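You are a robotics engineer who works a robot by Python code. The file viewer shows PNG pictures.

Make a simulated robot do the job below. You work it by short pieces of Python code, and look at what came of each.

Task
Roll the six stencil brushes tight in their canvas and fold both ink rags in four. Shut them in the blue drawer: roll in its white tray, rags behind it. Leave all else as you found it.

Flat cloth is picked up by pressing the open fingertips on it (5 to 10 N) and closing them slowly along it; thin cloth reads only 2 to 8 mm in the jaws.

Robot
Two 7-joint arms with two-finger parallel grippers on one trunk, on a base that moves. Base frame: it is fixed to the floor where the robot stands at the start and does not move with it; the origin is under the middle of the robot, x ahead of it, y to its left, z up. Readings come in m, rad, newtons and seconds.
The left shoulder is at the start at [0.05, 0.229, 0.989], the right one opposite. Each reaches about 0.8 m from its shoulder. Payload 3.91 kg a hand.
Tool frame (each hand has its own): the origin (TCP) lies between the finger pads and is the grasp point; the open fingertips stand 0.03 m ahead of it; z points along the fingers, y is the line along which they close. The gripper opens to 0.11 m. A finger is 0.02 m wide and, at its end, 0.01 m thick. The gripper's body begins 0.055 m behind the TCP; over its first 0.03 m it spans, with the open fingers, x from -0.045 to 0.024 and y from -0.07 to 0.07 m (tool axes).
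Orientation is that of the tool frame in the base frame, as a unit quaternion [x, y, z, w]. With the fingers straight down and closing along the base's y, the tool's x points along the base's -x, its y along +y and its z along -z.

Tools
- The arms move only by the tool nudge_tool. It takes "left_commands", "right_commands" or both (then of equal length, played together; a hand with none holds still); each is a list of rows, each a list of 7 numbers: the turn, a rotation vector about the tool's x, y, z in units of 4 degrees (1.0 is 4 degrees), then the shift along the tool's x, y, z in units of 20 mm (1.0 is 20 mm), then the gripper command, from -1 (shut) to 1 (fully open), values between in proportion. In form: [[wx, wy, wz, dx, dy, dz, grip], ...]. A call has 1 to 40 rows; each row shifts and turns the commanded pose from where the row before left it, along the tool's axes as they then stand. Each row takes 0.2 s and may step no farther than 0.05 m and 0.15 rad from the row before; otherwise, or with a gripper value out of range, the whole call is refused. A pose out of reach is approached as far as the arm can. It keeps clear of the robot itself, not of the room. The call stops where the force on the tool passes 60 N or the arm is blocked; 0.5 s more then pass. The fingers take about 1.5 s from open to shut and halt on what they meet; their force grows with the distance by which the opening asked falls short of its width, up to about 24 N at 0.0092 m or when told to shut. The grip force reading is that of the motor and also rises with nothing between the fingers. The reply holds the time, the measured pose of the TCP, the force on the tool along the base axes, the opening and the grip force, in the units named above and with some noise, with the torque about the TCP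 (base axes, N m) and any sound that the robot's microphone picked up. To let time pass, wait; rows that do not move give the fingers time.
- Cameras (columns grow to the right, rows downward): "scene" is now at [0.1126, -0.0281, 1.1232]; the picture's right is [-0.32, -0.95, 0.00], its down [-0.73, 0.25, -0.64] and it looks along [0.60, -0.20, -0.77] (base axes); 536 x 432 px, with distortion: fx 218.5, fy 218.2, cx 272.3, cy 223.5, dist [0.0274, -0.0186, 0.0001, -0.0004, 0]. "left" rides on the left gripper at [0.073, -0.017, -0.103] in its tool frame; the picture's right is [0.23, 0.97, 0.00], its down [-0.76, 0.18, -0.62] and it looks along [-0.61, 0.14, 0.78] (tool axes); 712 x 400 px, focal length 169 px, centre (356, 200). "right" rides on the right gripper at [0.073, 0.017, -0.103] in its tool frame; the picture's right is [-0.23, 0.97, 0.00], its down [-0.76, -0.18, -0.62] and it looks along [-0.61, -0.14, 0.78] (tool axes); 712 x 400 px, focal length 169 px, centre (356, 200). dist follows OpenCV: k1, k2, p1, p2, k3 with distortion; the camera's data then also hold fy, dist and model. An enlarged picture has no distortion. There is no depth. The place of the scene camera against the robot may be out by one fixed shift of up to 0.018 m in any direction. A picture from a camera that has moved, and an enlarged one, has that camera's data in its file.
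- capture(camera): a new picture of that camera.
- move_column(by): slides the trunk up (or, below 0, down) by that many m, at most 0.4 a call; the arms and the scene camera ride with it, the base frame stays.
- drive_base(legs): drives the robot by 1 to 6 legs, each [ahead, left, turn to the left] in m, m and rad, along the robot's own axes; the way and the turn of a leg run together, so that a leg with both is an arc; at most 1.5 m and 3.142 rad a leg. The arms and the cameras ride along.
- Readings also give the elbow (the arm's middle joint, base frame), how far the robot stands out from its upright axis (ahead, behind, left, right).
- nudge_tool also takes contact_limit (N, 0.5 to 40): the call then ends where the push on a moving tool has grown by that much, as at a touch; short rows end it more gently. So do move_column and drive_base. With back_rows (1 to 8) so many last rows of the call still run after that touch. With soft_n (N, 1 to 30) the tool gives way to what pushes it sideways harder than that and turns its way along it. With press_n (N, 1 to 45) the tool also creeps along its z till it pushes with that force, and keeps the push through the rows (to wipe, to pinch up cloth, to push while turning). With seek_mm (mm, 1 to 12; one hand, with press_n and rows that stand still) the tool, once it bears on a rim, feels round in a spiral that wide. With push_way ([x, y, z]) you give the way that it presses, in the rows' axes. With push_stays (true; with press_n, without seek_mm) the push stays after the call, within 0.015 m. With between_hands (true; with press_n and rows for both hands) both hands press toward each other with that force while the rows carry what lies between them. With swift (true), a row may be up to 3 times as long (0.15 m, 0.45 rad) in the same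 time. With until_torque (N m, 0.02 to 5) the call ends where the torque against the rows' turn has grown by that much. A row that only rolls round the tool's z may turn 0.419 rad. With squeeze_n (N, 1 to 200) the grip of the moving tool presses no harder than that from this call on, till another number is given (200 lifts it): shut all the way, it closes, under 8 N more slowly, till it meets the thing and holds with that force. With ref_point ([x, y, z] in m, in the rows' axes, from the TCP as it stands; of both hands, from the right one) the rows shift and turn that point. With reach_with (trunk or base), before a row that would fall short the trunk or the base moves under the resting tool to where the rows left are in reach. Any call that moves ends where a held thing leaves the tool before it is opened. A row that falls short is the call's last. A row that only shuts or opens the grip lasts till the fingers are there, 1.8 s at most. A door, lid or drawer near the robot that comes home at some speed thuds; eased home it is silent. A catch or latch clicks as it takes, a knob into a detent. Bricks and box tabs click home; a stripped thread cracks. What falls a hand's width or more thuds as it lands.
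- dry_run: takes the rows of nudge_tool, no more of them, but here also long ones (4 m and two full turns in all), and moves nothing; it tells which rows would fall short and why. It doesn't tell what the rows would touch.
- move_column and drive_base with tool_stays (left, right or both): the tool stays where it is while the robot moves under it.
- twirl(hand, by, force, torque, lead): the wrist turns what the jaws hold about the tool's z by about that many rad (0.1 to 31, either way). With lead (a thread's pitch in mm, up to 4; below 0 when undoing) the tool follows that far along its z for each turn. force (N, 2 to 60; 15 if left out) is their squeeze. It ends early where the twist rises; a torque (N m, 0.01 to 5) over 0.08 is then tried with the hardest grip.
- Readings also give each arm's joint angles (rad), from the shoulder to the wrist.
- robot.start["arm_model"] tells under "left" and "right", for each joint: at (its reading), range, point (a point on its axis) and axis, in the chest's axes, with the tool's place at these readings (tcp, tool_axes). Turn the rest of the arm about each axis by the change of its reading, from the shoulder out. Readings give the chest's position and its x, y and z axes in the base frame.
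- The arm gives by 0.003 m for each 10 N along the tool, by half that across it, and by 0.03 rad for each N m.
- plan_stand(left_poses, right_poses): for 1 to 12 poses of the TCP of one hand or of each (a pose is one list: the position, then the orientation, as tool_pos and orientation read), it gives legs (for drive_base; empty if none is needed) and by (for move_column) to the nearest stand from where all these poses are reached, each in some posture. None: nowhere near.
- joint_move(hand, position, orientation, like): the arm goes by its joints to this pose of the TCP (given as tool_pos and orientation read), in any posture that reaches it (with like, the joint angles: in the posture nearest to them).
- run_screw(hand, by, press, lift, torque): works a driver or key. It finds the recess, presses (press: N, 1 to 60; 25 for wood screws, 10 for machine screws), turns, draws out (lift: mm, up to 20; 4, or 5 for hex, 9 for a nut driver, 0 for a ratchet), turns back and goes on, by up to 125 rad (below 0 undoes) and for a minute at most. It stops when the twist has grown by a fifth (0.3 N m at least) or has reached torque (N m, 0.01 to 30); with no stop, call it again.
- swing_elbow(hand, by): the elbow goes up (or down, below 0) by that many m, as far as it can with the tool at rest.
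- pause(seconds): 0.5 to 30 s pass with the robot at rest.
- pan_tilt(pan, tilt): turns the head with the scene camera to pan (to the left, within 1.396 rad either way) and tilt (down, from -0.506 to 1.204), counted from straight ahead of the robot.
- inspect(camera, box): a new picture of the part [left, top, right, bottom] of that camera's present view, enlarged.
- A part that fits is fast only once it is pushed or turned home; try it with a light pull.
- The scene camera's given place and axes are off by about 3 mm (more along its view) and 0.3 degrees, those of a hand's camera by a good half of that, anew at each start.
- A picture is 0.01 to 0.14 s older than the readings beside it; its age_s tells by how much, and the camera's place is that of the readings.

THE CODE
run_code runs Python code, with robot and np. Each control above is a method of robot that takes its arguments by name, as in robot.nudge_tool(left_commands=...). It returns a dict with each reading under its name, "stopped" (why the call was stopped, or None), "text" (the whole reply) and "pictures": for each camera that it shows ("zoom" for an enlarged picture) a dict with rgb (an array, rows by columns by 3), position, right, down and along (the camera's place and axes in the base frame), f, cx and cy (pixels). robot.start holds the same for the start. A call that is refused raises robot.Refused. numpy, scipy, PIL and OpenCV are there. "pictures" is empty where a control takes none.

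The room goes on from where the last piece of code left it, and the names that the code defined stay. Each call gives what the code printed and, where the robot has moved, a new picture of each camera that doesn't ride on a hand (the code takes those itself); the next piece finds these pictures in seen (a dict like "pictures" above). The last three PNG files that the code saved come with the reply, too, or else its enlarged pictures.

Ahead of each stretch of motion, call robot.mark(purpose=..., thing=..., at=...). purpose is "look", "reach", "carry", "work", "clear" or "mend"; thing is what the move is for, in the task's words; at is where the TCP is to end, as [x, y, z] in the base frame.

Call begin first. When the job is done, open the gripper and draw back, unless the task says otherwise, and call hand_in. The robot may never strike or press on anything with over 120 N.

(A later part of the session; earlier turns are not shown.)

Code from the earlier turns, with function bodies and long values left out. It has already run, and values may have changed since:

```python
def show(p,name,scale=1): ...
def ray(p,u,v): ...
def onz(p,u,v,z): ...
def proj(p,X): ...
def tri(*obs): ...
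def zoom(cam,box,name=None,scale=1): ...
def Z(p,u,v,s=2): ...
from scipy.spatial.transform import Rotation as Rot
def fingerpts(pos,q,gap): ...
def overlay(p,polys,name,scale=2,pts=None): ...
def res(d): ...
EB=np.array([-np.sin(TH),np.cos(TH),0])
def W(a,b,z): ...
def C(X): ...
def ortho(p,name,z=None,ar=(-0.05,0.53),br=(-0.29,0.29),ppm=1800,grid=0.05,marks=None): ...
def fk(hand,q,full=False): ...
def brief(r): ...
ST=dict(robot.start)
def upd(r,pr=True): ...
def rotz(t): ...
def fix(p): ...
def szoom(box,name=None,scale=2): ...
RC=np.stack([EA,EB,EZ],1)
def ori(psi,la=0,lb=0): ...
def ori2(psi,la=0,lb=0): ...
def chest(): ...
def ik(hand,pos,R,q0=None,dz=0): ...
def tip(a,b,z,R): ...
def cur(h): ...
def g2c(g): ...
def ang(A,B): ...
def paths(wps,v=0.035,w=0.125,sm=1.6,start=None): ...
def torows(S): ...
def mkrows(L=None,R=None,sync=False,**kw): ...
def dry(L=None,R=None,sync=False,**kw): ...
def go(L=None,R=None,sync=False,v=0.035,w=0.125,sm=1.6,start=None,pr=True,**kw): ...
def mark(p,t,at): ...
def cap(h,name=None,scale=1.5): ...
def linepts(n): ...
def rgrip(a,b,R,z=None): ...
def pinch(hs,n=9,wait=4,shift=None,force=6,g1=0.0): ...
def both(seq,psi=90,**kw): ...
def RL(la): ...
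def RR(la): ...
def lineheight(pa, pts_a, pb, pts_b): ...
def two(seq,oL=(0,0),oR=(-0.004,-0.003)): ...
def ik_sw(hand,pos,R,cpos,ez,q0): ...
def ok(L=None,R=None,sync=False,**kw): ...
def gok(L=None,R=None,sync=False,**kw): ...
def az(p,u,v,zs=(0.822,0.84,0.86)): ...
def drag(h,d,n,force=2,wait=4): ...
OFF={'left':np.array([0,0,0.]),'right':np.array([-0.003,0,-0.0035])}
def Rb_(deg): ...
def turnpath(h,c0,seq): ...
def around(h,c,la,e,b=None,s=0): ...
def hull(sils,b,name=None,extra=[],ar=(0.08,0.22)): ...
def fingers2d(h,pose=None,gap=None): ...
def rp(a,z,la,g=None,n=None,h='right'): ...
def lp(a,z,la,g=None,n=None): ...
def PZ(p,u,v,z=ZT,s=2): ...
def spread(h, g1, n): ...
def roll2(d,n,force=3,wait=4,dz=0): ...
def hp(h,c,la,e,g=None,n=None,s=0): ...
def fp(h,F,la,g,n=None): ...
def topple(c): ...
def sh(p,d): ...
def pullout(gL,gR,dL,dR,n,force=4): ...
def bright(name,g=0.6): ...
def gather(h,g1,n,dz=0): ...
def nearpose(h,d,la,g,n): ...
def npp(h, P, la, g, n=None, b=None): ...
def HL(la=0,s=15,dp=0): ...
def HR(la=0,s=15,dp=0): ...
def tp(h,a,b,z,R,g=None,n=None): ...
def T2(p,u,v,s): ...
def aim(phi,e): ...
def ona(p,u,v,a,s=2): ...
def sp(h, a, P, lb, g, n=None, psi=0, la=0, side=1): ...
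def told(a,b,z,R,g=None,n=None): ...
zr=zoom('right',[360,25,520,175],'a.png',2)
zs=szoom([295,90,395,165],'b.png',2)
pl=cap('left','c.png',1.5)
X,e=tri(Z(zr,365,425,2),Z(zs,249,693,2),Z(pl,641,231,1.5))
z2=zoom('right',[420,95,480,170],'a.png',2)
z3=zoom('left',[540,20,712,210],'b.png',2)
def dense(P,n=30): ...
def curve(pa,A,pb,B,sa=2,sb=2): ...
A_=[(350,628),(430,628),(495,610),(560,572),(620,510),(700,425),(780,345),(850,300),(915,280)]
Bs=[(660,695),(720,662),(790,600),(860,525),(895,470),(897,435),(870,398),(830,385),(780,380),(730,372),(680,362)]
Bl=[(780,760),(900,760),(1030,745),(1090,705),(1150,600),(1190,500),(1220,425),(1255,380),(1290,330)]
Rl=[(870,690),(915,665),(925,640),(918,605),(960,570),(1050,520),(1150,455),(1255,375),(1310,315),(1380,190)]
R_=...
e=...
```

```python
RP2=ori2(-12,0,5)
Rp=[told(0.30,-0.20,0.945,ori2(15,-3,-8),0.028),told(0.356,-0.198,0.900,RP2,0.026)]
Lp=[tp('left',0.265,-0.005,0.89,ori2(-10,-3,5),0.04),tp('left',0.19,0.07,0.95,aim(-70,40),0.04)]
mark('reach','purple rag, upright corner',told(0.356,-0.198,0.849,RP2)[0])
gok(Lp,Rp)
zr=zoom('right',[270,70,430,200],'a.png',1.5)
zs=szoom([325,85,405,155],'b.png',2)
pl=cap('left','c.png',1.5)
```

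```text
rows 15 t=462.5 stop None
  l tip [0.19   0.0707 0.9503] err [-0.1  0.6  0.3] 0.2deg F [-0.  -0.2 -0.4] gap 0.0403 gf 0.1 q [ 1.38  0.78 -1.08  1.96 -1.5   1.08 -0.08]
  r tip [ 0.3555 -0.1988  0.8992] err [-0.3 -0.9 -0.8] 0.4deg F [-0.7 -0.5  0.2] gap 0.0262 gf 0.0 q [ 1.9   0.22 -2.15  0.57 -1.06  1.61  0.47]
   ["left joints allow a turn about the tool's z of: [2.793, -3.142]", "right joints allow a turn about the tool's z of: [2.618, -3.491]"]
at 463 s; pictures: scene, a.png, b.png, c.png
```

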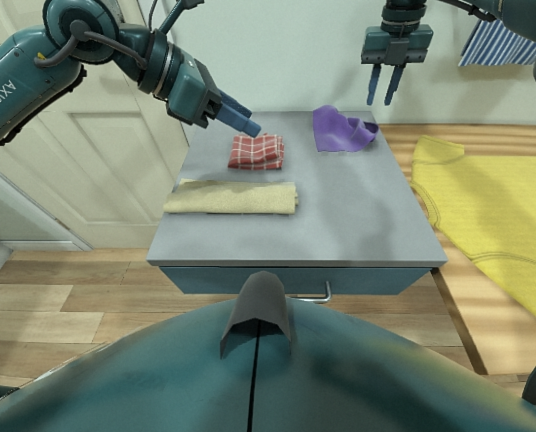

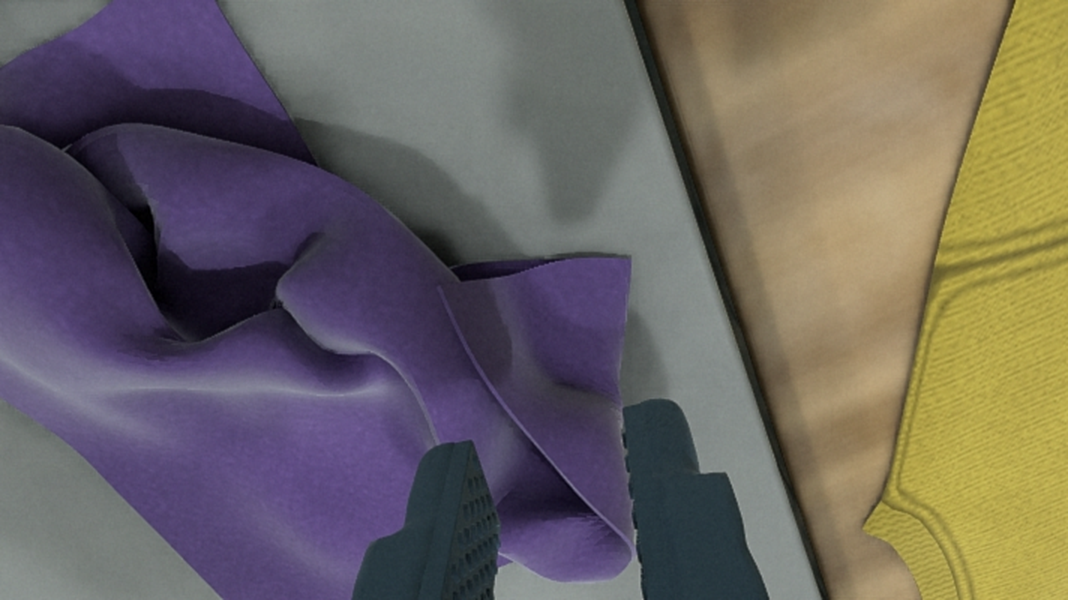

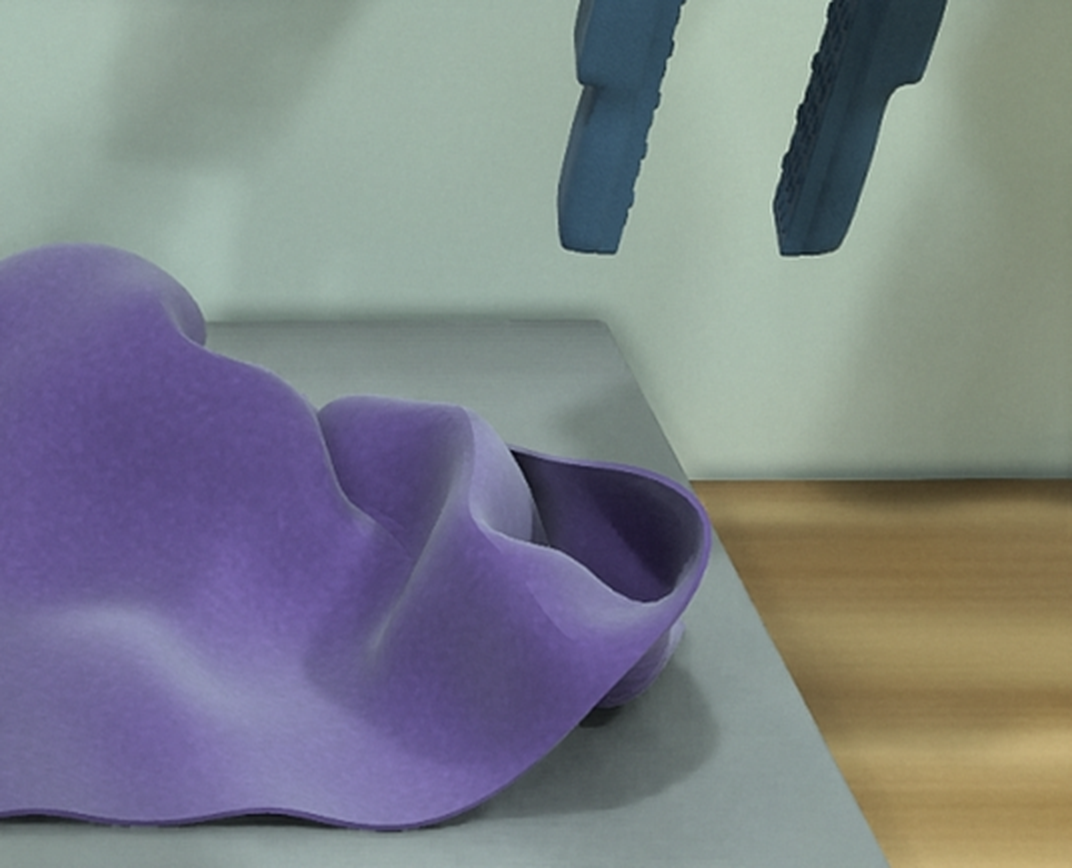

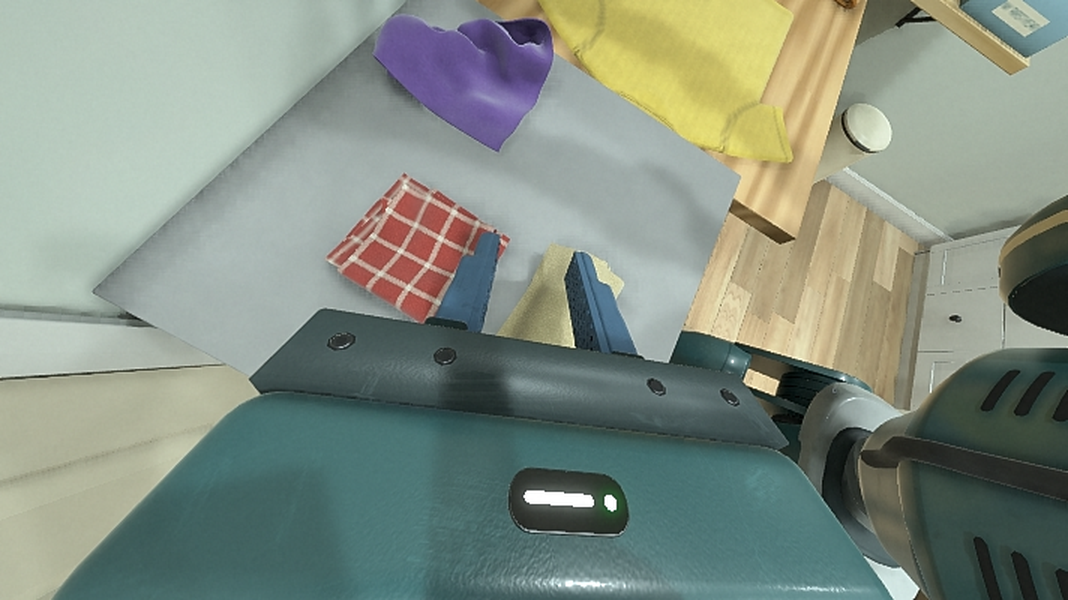

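```python
print(RC.T@cur('right')[1])
Bn=[(440,287),(462,340),(490,390),(530,440),(580,497),(620,535),(633,555),(620,577)]
c1=curve(z2,A_[3:],zr,Bn,2,1.5)
print('corner',C(tri(Z(z2,915,280,2),Z(zr,440,287,1.5))[0]),tri(Z(z2,915,280,2),Z(zr,440,287,1.5))[1])
print('fold A',C(tri(Z(z2,857,697,2),Z(zr,631,257,1.5))[0]))
print('hem low',C(tri(Z(z2,830,500,2),Z(zr,555,260,1.5))[0]))
Rn=[(340,352),(375,355),(400,375),(425,410),(437,445)]
c3=curve(z2,R_[3:] if isinstance(R_,list) else [(560,275),(660,245),(760,212),(830,180)],zr,Rn,2,1.5)
```

```text
[[ 0.9775 -0.2109 -0.0039]
 [-0.2104 -0.9741 -0.0827]
 [ 0.0137  0.0817 -0.9966]]
(560, 572) [625. 542.] [ 0.315  -0.1997  0.8689] [0.0009, 0.0009]
(620, 510) [616. 531.] [ 0.3224 -0.1988  0.8744] [0.0, 0.0]
(700, 425) [577. 493.] [ 0.3361 -0.1946  0.8739] [0.0, 0.0]
(780, 345) [454. 321.] [ 0.3736 -0.1818  0.8341] [0.0, 0.0]
(850, 300) [452. 315.] [ 0.3776 -0.1839  0.8451] [0.0, 0.0]
(915, 280) [575. 491.] [ 0.3496 -0.1981  0.8978] [0.0, 0.0]
corner [ 0.3848 -0.1858  0.8468] [0.0007, 0.0007]
fold A [ 0.3629 -0.2293  0.8176]
hem low [ 0.3724 -0.207   0.8249]
(560, 275) [355. 353.] [ 0.3709 -0.1459  0.8042] [0.0, 0.0]
(660, 245) [375. 355.] [ 0.3731 -0.1572  0.8261] [0.0, 0.0]
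(760, 212) [420. 403.] [ 0.3667 -0.17    0.8582] [0.0004, 0.0004]
(830, 180) [414. 395.] [ 0.3713 -0.1726  0.8653] [0.0011, 0.0011]
at 463 s; pictures: none, as the robot has not moved
```

```python
RP2=ori2(12,2,10)
gok(None,[told(0.359,-0.1955,0.871,RP2,0.027,5)])
zr=zoom('right',[285,95,415,195],'a.png',1.5)
zs=szoom([340,100,395,145],'b.png',2)
pl=zoom('left',[310,0,390,50],'c.png',1.5)
```

```text
rows 7 t=464.5 stop None
  r tip [ 0.3591 -0.195   0.8718] err [0.1 0.6 0.8] 0.4deg F [-0.6 -0.4  0.4] gap 0.0262 gf 0.1 q [ 1.82  0.14 -2.16  0.47 -1.13  1.63  0.03]
   ["right joints allow a turn about the tool's z of: [2.967, -2.967]"]
at 464 s; pictures: scene, a.png, b.png, c.png
```

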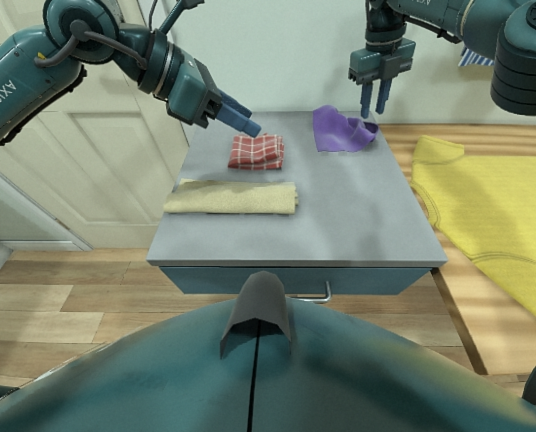

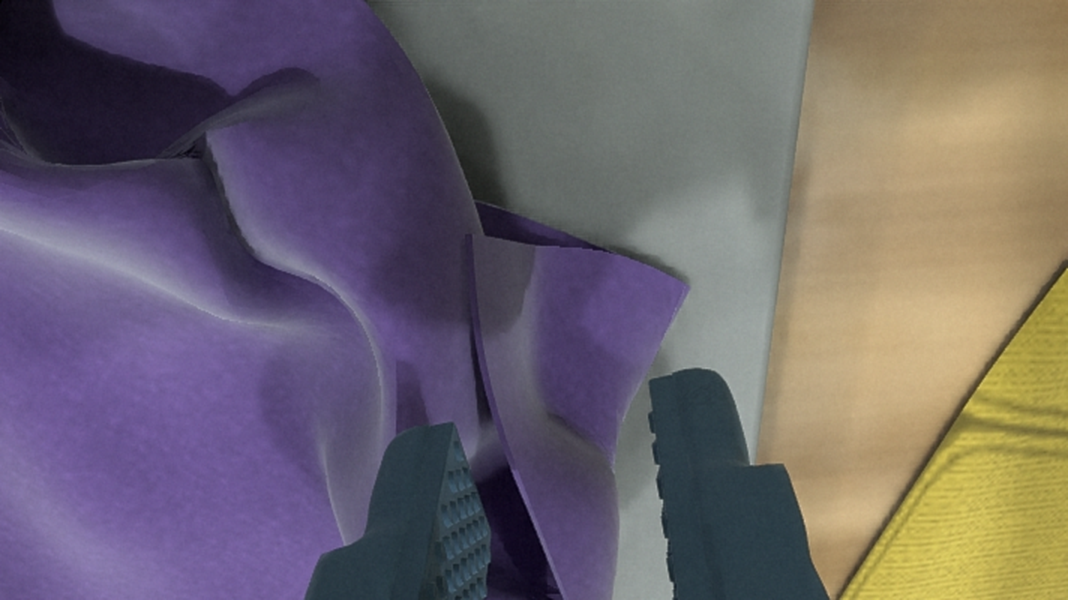

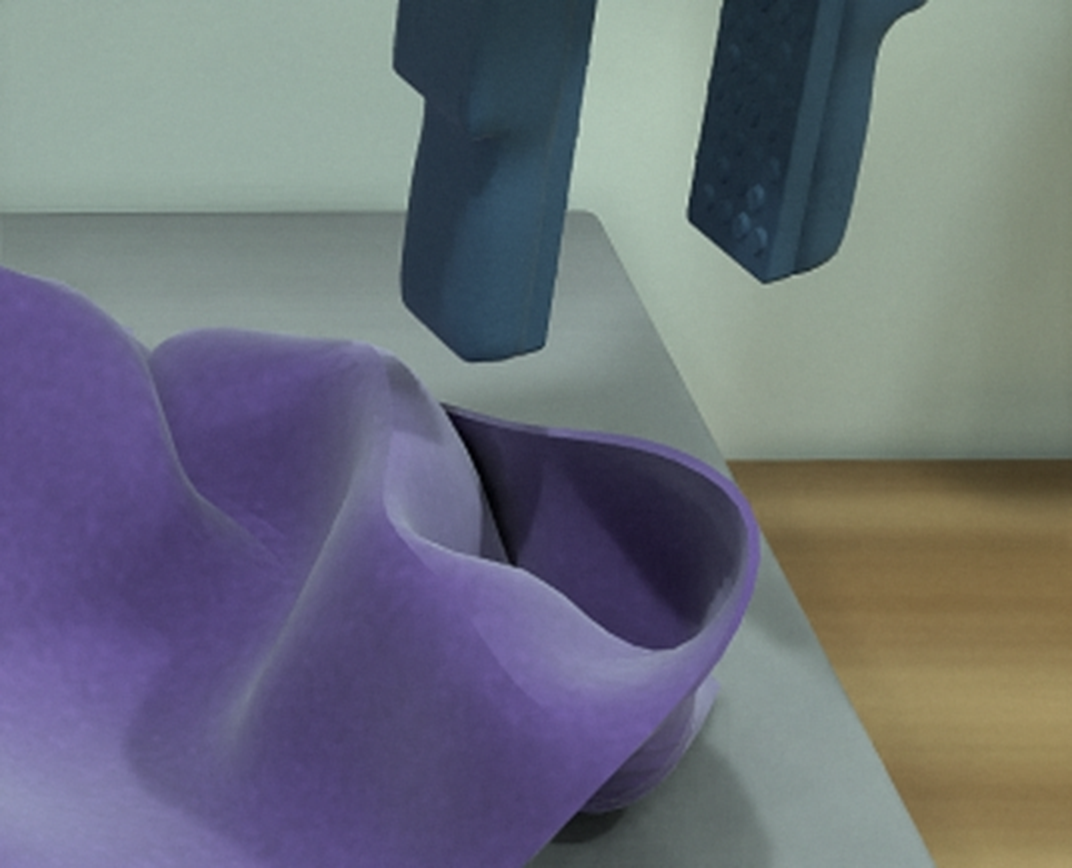

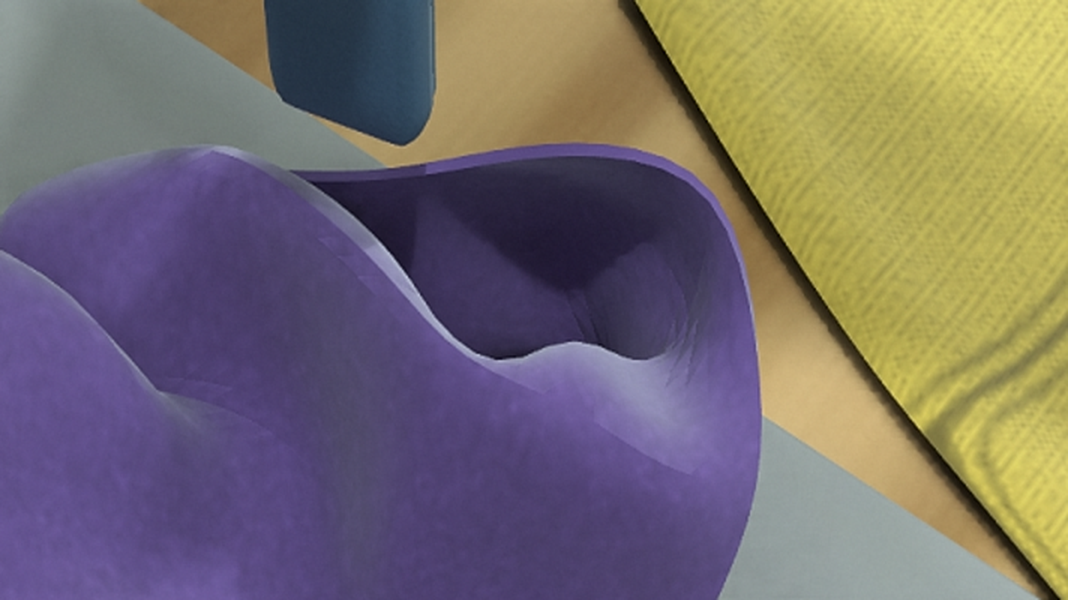

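```python
gok(None,[told(0.357,-0.1985,0.858,RP2,0.027,2),told(0.358,-0.2025,0.846,RP2,0.027,3)])
zr=zoom('right',[285,95,415,195],'a.png',1.5)
zs=szoom([340,105,395,150],'b.png',2)
pl=zoom('left',[310,0,390,50],'c.png',1.5)
```

```text
rows 7 t=466.1 stop None
  r tip [ 0.358  -0.2033  0.8455] err [-0.  -0.7 -0.5] 0.3deg F [-0.7 -0.1  0.7] gap 0.0262 gf 0.1 q [ 1.8   0.18 -2.17  0.54 -1.14  1.58  0.06]
   ["right joints allow a turn about the tool's z of: [2.967, -2.967]"]
at 466 s; pictures: scene, a.png, b.png, c.png
```

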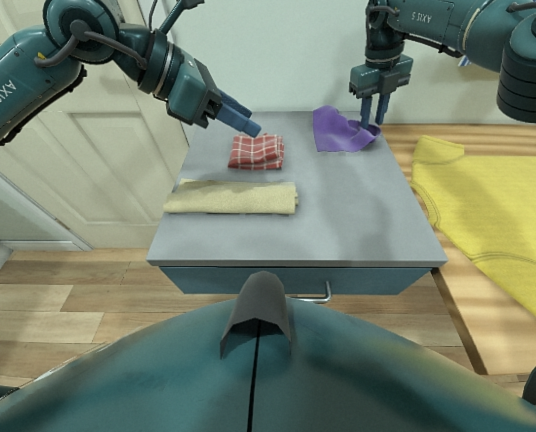

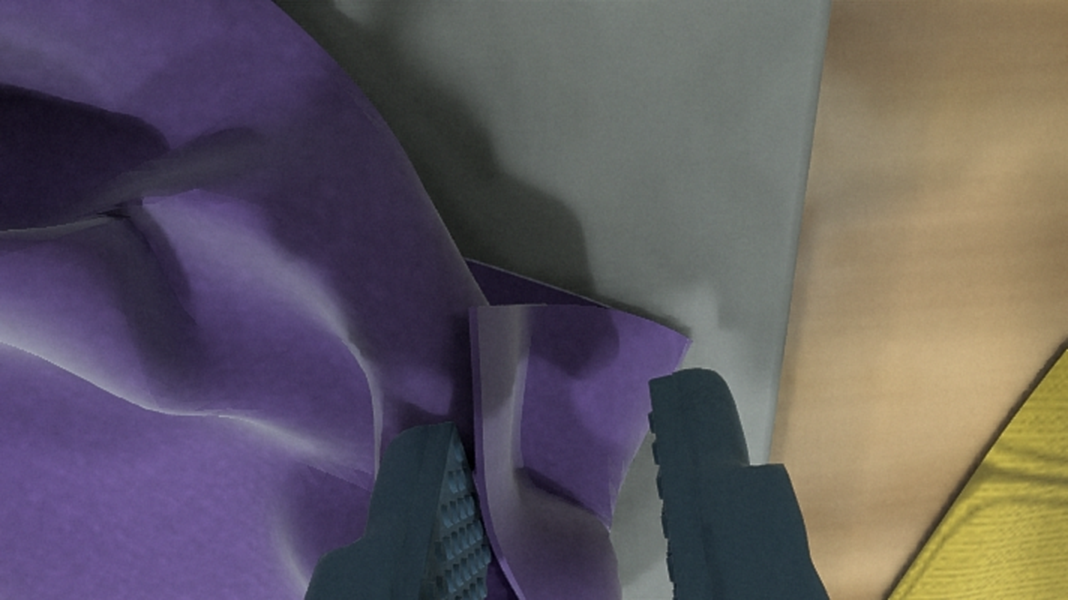

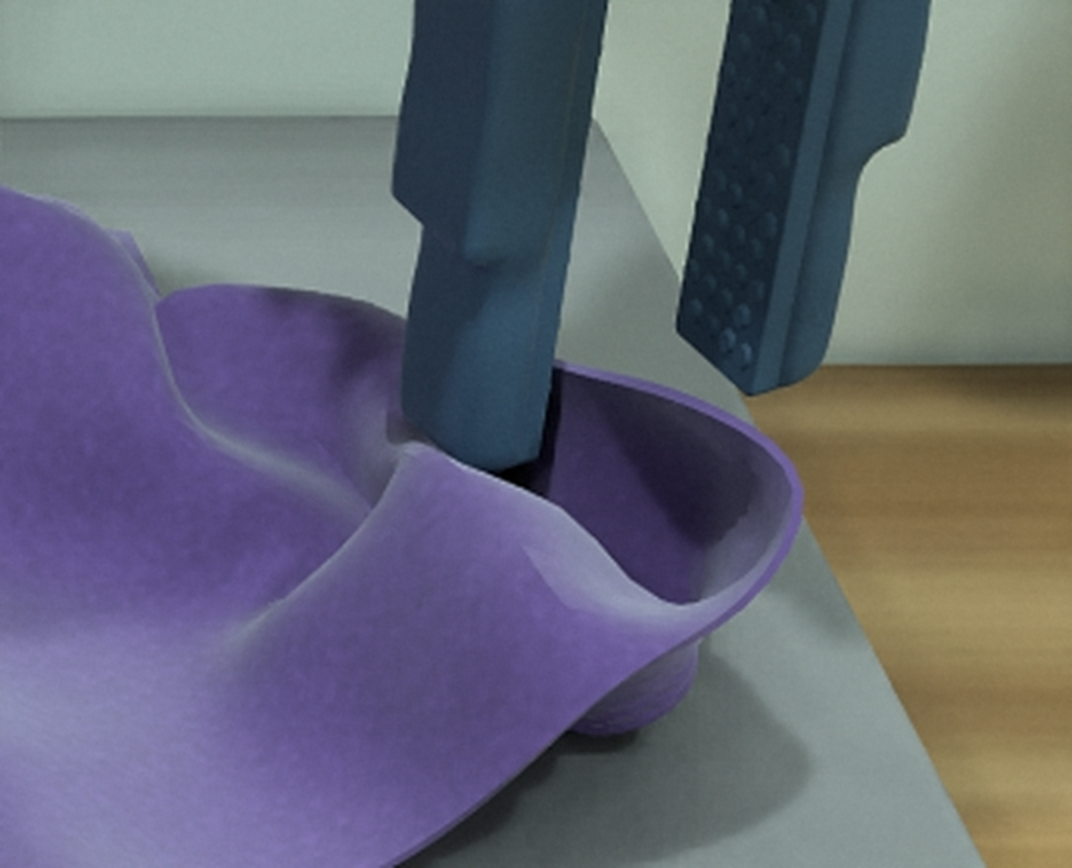

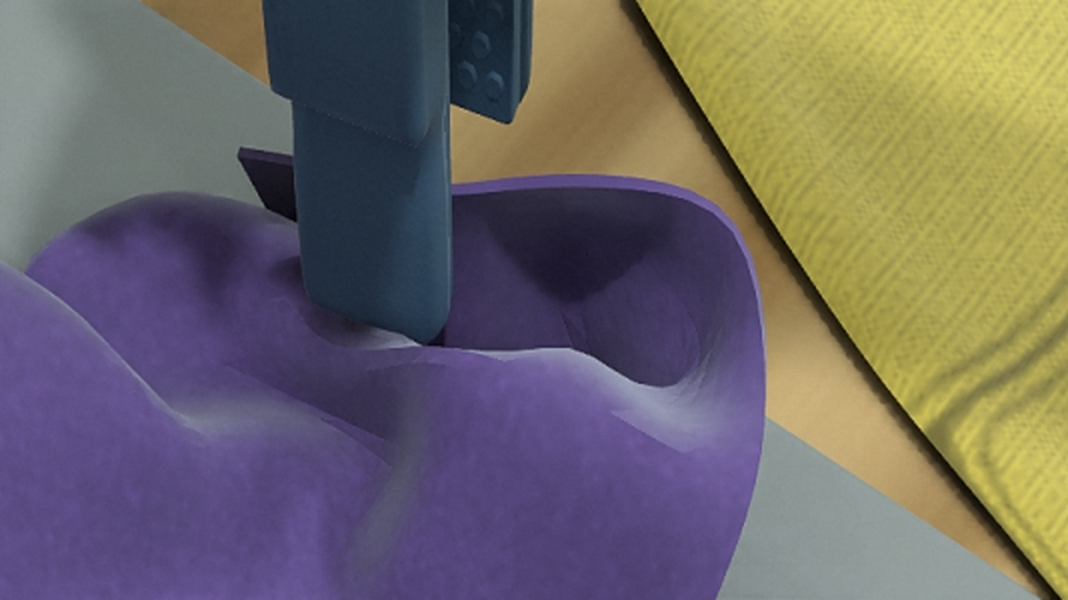

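```python
p,Rm=cur('right');yl=Rm[:,1]*np.sign(Rm[:,1]@EB)
p2=p+yl*0.0105+Rm[:,2]*0.001
gok(None,[(p2,RP2,0.0,5),(p2,RP2,0.0,2)])
zr=zoom('right',[285,95,415,195],'a.png',1.5)
pl=zoom('left',[310,0,390,50],'c.png',1.5)
```

```text
rows 9 t=468.1 stop None
  r tip [ 0.3561 -0.1922  0.8435] err [0.4 1.  0.7] 0.4deg F [-0.5 -0.4  0.4] gap 0.0019 gf 23.7 q [ 1.8   0.18 -2.16  0.56 -1.14  1.57  0.1 ]
   ["right joints allow a turn about the tool's z of: [2.967, -3.142]"]
at 468 s; pictures: scene, a.png, c.png
```

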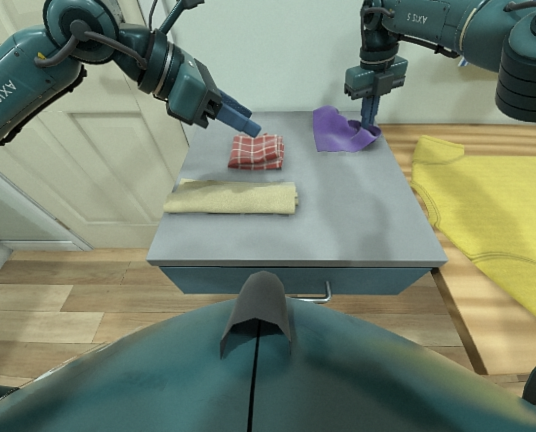

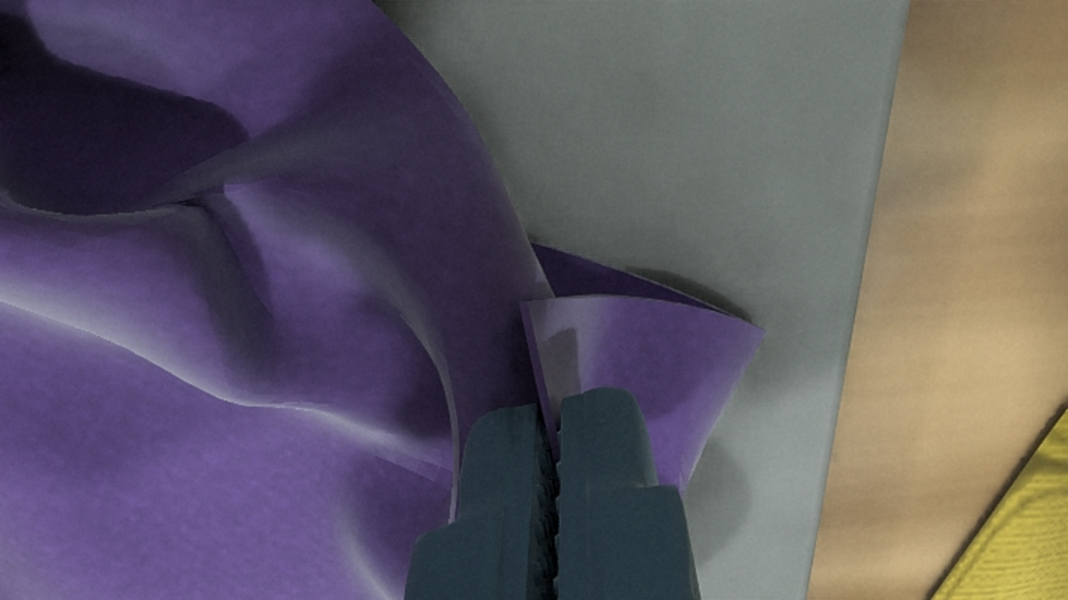

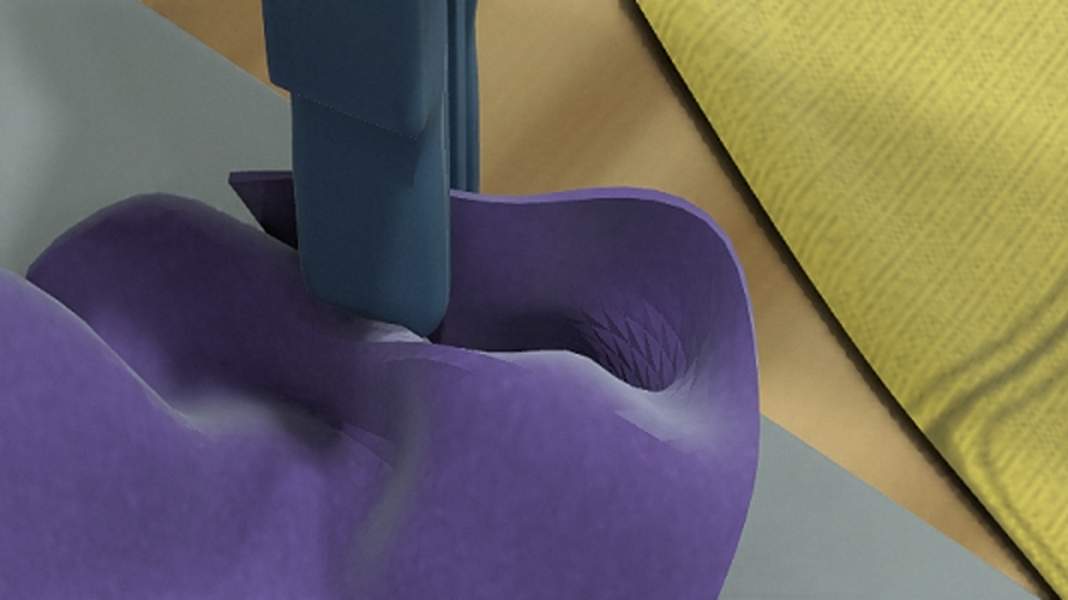

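```python
for a_ in(0.20,0.24):
  for psi,la,lb in[(-45,-10,0),(-45,-20,-10),(-60,-10,-15),(-30,-20,0),(-90,-5,-15)]:
    w=told(a_,-0.14,1.155,ori2(psi,la,lb));q,e=ik('right',w[0],w[1])[:2];print(a_,psi,la,lb,np.round(q,2),'%.4f'%e)
print([j['range'] for j in robot.start['arm_model']['right']['joints']] if 'joints' in robot.start['arm_model']['right'] else robot.start['arm_model']['right'].keys())
print(ST.get('chest position'),[k for k in ST.keys() if 'chest' in k or 'trunk' in k])
```

```text
0.2 -45 -10 0 [ 2.61  0.39 -2.15  1.15 -0.8   1.75  1.38] 0.0000
0.2 -45 -20 -10 [ 2.64  0.59 -2.07  1.38 -0.85  1.53  1.45] 0.0000
0.2 -60 -10 -15 [ 2.61  0.52 -2.16  1.19 -0.65  1.64  1.6 ] 0.0000
0.2 -30 -20 0 [ 2.64  0.51 -2.05  1.36 -0.96  1.63  1.24] 0.0000
0.2 -90 -5 -15 [ 2.63  0.43 -2.32  1.09 -0.48  1.69  2.04] 0.0000
0.24 -45 -10 0 [ 2.5   0.31 -2.12  0.93 -0.85  1.79  1.29] 0.0000
0.24 -45 -20 -10 [ 2.55  0.51 -2.07  1.2  -0.87  1.54  1.36] 0.0000
0.24 -60 -10 -15 [ 2.49  0.44 -2.11  0.98 -0.69  1.69  1.52] 0.0000
0.24 -30 -20 0 [ 2.55  0.43 -2.06  1.18 -0.98  1.63  1.15] 0.0000
0.24 -90 -5 -15 [ 2.48  0.35 -2.21  0.84 -0.57  1.78  1.99] 0.0000
dict_keys(['at', 'range', 'point', 'axis', 'slides', 'tcp', 'tool_axes'])
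[0.1988, -0.0066, 1.0145] ['trunk travel left (down, up)', 'chest position', 'chest axes']
at 468 s; pictures: none, as the robot has not moved
```

```python
Rp=[told(0.352,-0.19,0.90,ori2(8,0,6),0.0,3),told(0.32,-0.17,1.00,ori2(-15,-4,0),0.0),told(0.235,-0.14,1.155,ori2(-45,-10,0),0.0)]
mark('work','purple rag, lift to spread',Rp[-1][0])
gok(None,Rp,v=0.03)
zs=szoom([250,0,450,190],'a.png',2)
pl=cap('left','b.png',1.5)
pr_=cap('right','c.png',1.5)
```

```text
rows 15 t=471.6 stop None
  r tip [ 0.2358 -0.1415  1.155 ] err [ 1.  -1.8  0.1] 0.6deg F [-0.7 -0.5 -0.2] gap 0.0019 gf 23.7 q [ 2.48  0.34 -2.05  0.96 -0.9   1.82  1.32]
   ["right joints allow a turn about the tool's z of: [1.745, -4.363]"]
at 473 s; pictures: scene, a.png, b.png, c.png
```

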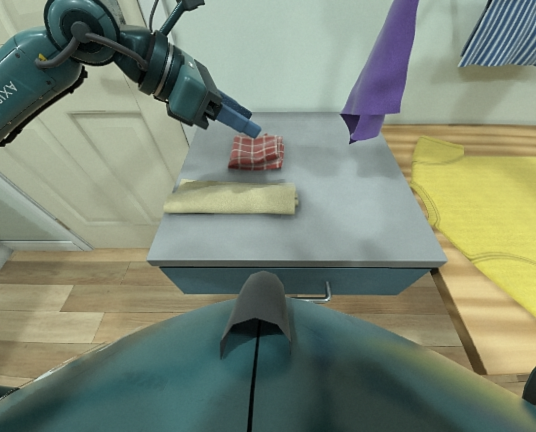

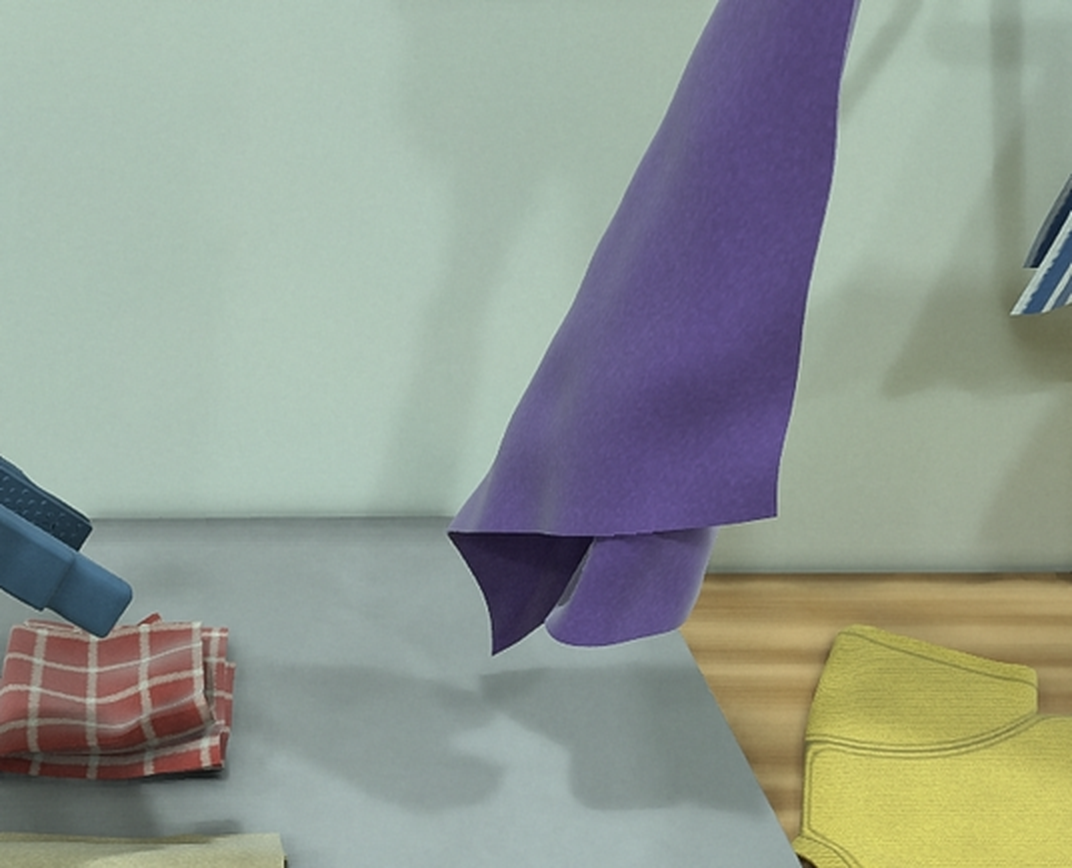

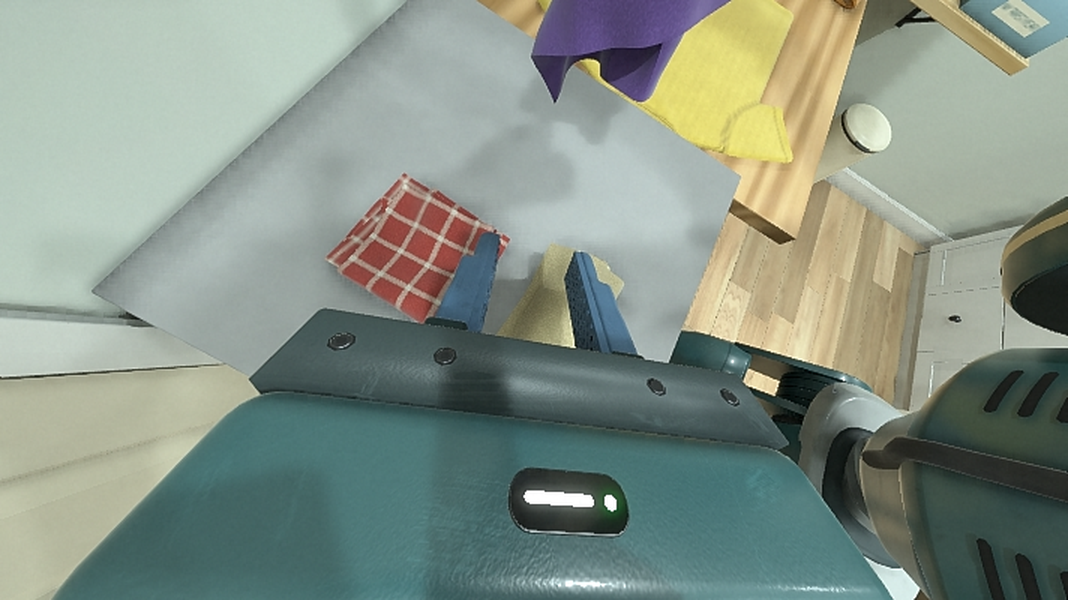

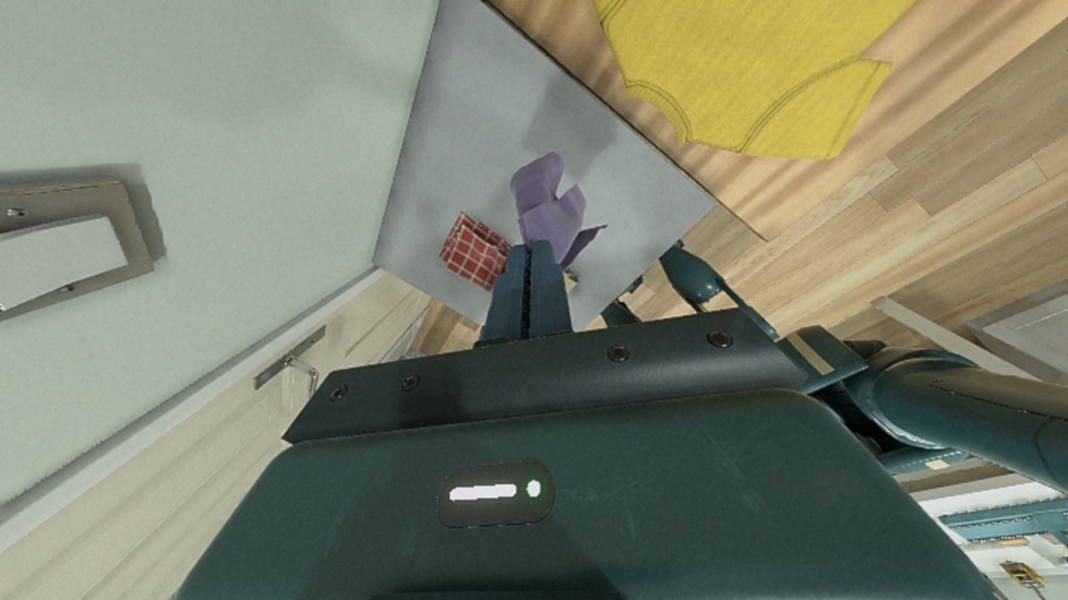

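```python
zr=zoom('right',[310,90,430,200],'a.png',2)
zl=zoom('left',[340,0,500,80],'b.png',1.5)
zs=szoom([325,40,425,150],'c.png',2)
```

```text
at 474 s; pictures: a.png, b.png, c.png
```

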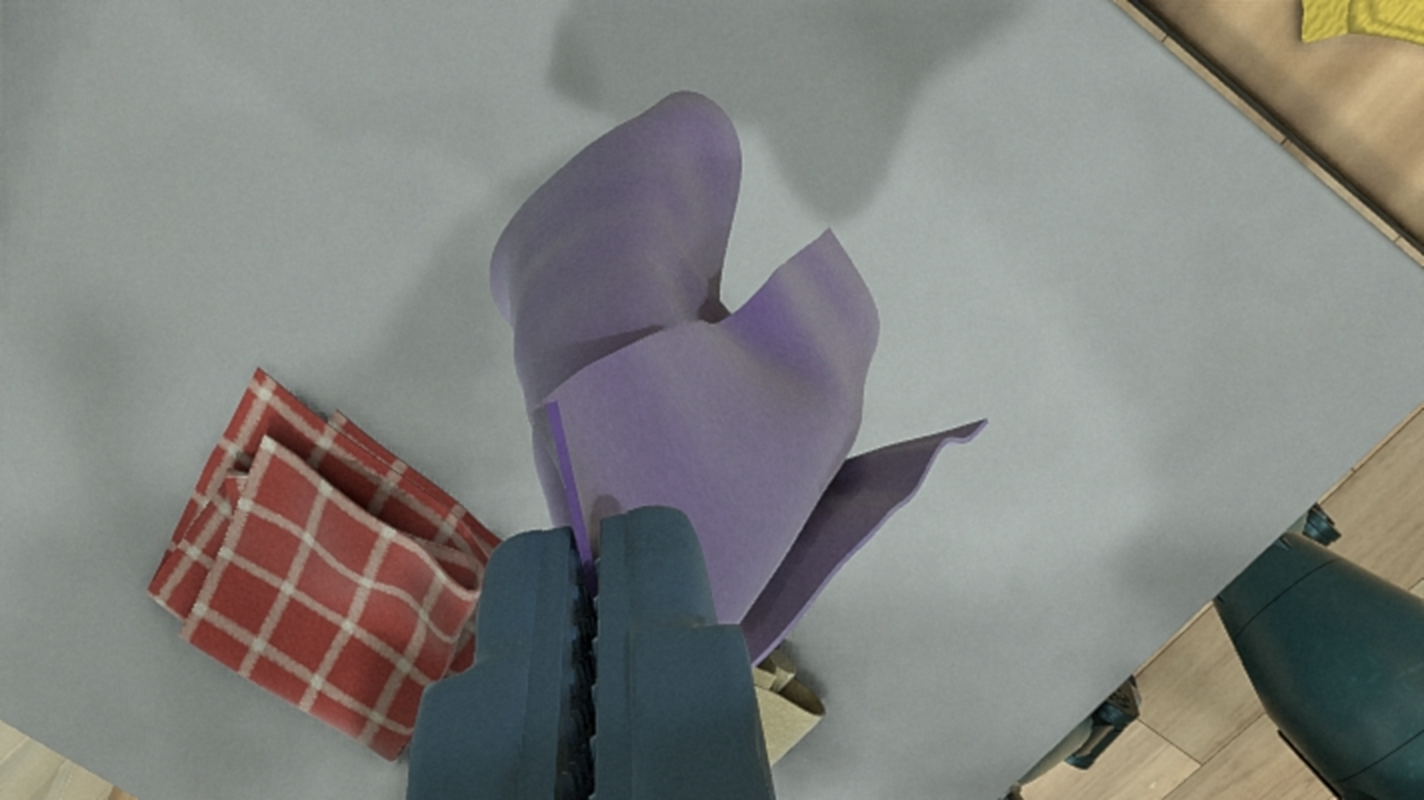

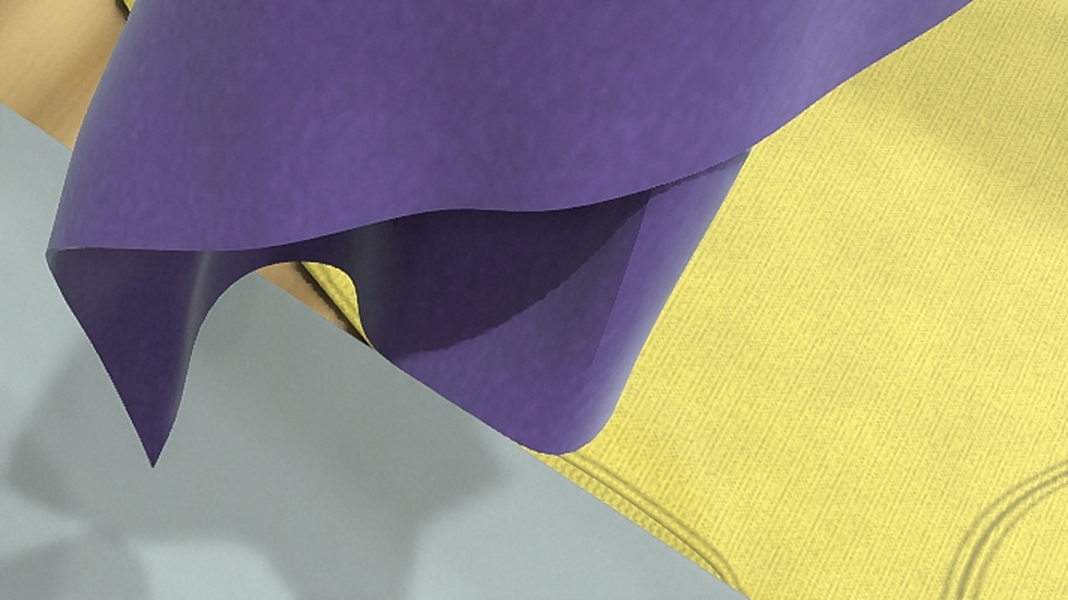

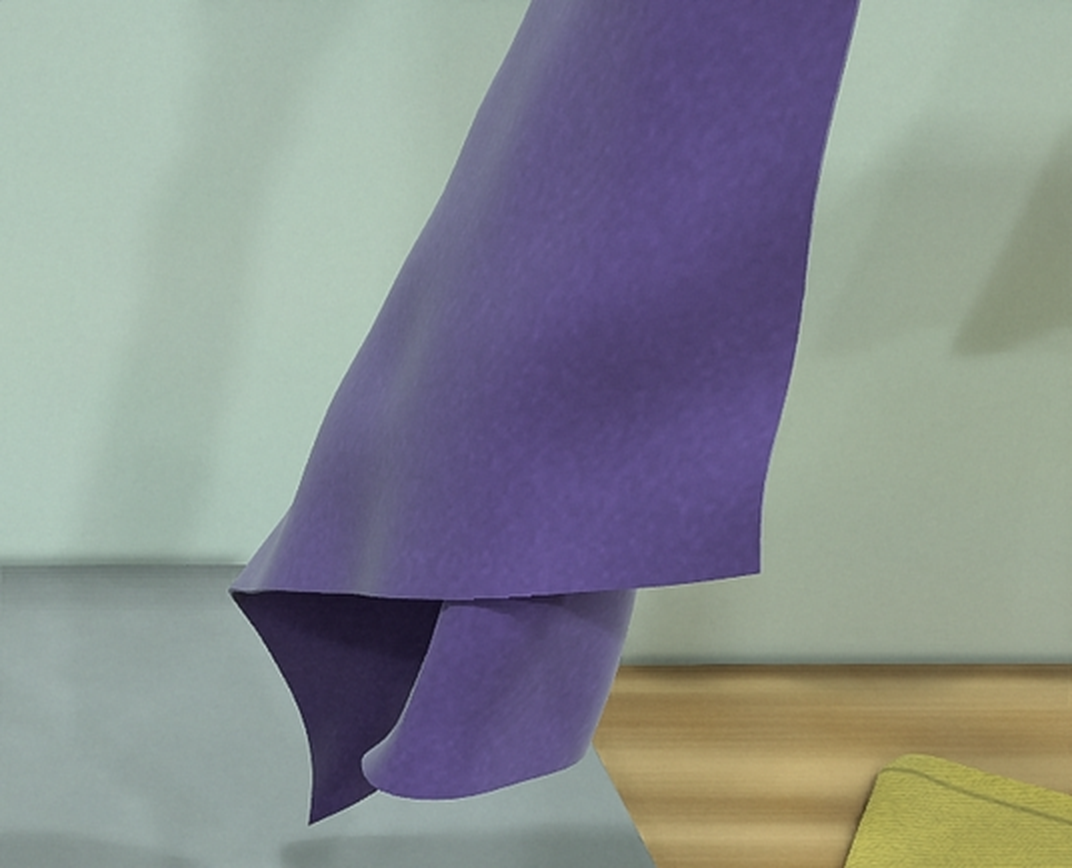

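```python
X,e=tri(Z(zr,986,421,2),Z(zs,759,573,2));P1=C(X);print('P1',P1,e)
X,e=tri(Z(zl,153,466,1.5),Z(zs,310,824,2));print('P4',C(X),e)
X,e=tri(Z(zl,48,252,1.5),Z(zs,230,590,2));print('bend',C(X),e)
print('lower hem');c=curve(zs,[(700,580),(640,588),(560,595),(480,599)],zr,[(986,421),(940,434),(890,447),(845,460),(800,475)],2,2)
print('lower hem L');c=curve(zs,[(560,595),(480,599),(400,597),(320,592)],zl,[(50,250),(220,250),(330,235),(460,209),(550,211),(650,188),(750,148),(850,80),(970,0)],2,1.5)
print('upper hem');c=curve(zs,[(762,490),(785,400),(803,300),(815,200),(835,100)],zr,[(986,421),(975,435),(945,443),(915,495),(860,550),(800,620),(755,665)],2,2)
```

```text
P1 [ 0.1642 -0.1554  0.9813] [0.0011, 0.0011]
P4 [ 0.2669 -0.126   0.8614] [0.0019, 0.0019]
bend [ 0.2866 -0.0937  0.9171] [0.0016, 0.0016]
lower hem
(700, 580) [957. 429.] [ 0.1682 -0.1484  0.9777] [0.0, 0.0]
(640, 588) [918. 440.] [ 0.1731 -0.1402  0.9736] [0.0, 0.0]
(560, 595) [866. 454.] [ 0.1804 -0.1286  0.9685] [0.0, 0.0]
(480, 599) [814. 470.] [ 0.1879 -0.1161  0.9639] [0.0, 0.0]
lower hem L
(560, 595) [753. 146.] [ 0.1814 -0.1291  0.968 ] [0.0, 0.0]
(480, 599) [633. 192.] [ 0.1947 -0.1191  0.9603] [0.0, 0.0]
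(400, 597) [434. 214.] [ 0.2234 -0.1134  0.946 ] [0.0, 0.0]
(320, 592) [271. 243.] [ 0.2475 -0.1033  0.9349] [0.0, 0.0]
upper hem
(762, 490) [974. 435.] [ 0.1684 -0.1525  0.9942] [0.0, 0.0]
(785, 400) [960. 439.] [ 0.174  -0.1524  1.0072] [0.0, 0.0]
(803, 300) [941. 450.] [ 0.1796 -0.1508  1.0211] [0.0001, 0.0001]
(815, 200) [923. 481.] [ 0.182  -0.1466  1.0353] [0.0, 0.0]
(835, 100) [908. 502.] [ 0.1852 -0.1445  1.0483] [0.0001, 0.0001]
at 474 s; pictures: none, as the robot has not moved
```

```python
print(np.round(robot.start['arm_model']['left']['range'],2).tolist());print(np.round(robot.start['arm_model']['right']['range'],2).tolist())
p,Rm=cur('right');T0=p+0.03*Rm[:,2]
for psi in(-100,-115,-130):
    G=(0.27,-0.11,1.16);d=psi+45
    Rz=Rot.from_euler('z',d,degrees=True).as_matrix()
    P=np.array(G)+Rz@(P1-C(T0));az=58+d
    Rr=RC@Rz@RC.T@Rm
    w=told(*G,Rr);q,e=ik('right',w[0],w[1])[:2];print(psi,'R',np.round(q,2),'%.4f'%e,'P1',P,'az',az)
    for da in(0,-15,-30):
      for e_ in(10,25):
        w=told(*P,aim(az+da,e_));q,e=ik('left',w[0],w[1])[:2];print('   L',az+da,e_,np.round(q,2),'%.4f'%e)
```

```text
[[-1.15, 2.97], [-0.4, 2.57], [-2.57, 2.57], [0.03, 2.51], [-2.86, 2.86], [-2.01, 2.01], [-3.0, 3.0]]
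[[-1.15, 2.97], [-0.4, 2.57], [-2.57, 2.57], [0.03, 2.51], [-2.86, 2.86], [-2.01, 2.01], [-3.0, 3.0]]
-100 R [ 2.35 -0.09 -2.55  0.33 -0.58  1.99  1.97] 0.0002 P1 [ 0.2176 -0.0593  0.9863] az 3
   L 3 10 [ 1.67 -0.09 -1.62  1.79 -2.84  1.91  1.72] 0.0000
   L 3 25 [ 1.57 -0.1  -1.37  1.73 -2.72  1.94  1.51] 0.0000
   L -12 10 [ 1.73  0.08 -1.66  1.97 -2.84  1.64  1.72] 0.0000
   L -12 25 [ 1.46  0.04 -1.28  1.89 -2.75  1.75  1.31] 0.0000
   L -27 10 [ 1.92  0.24 -1.85  2.08 -2.84  1.24  1.86] 0.0000
   L -27 25 [ 1.36  0.17 -1.17  1.99 -2.68  1.51  1.08] 0.0000
-115 R [ 2.35 -0.09 -2.55  0.33 -0.59  1.99  2.23] 0.0019 P1 [ 0.2325 -0.0475  0.9863] az -12
   L -12 10 [ 1.74  0.13 -1.68  1.97 -2.84  1.58  1.72] 0.0000
   L -12 25 [ 1.45  0.08 -1.26  1.89 -2.75  1.7   1.28] 0.0000
   L -27 10 [ 2.02  0.25 -1.95  2.06 -2.84  1.16  1.95] 0.0000
   L -27 25 [ 1.35  0.21 -1.15  1.97 -2.66  1.46  1.04] 0.0000
   L -42 10 [ 0.97  0.28 -0.91  2.06 -2.8   1.05  0.66] 0.0000
   L -42 25 [ 1.3   0.33 -1.07  1.97 -2.45  1.2   0.77] 0.0000
-130 R [ 2.35 -0.09 -2.55  0.34 -0.59  1.99  2.49] 0.0037 P1 [ 0.2499 -0.0399  0.9863] az -27
   L -27 10 [ 2.22  0.16 -2.17  2.02 -2.84  1.03  2.2 ] 0.0000
   L -27 25 [ 1.35  0.24 -1.14  1.93 -2.65  1.41  1.  ] 0.0000
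   L -42 10 [ 0.97  0.3  -0.89  2.01 -2.76  1.    0.62] 0.0000
   L -42 25 [ 1.3   0.35 -1.06  1.92 -2.42  1.15  0.72] 0.0000
   L -57 10 [ 1.05  0.43 -0.91  1.91 -2.27  0.73  0.3 ] 0.0000
   L -57 25 [ 1.34  0.44 -1.08  1.83 -2.05  0.91  0.36] 0.0000
at 474 s; pictures: none, as the robot has not moved
```

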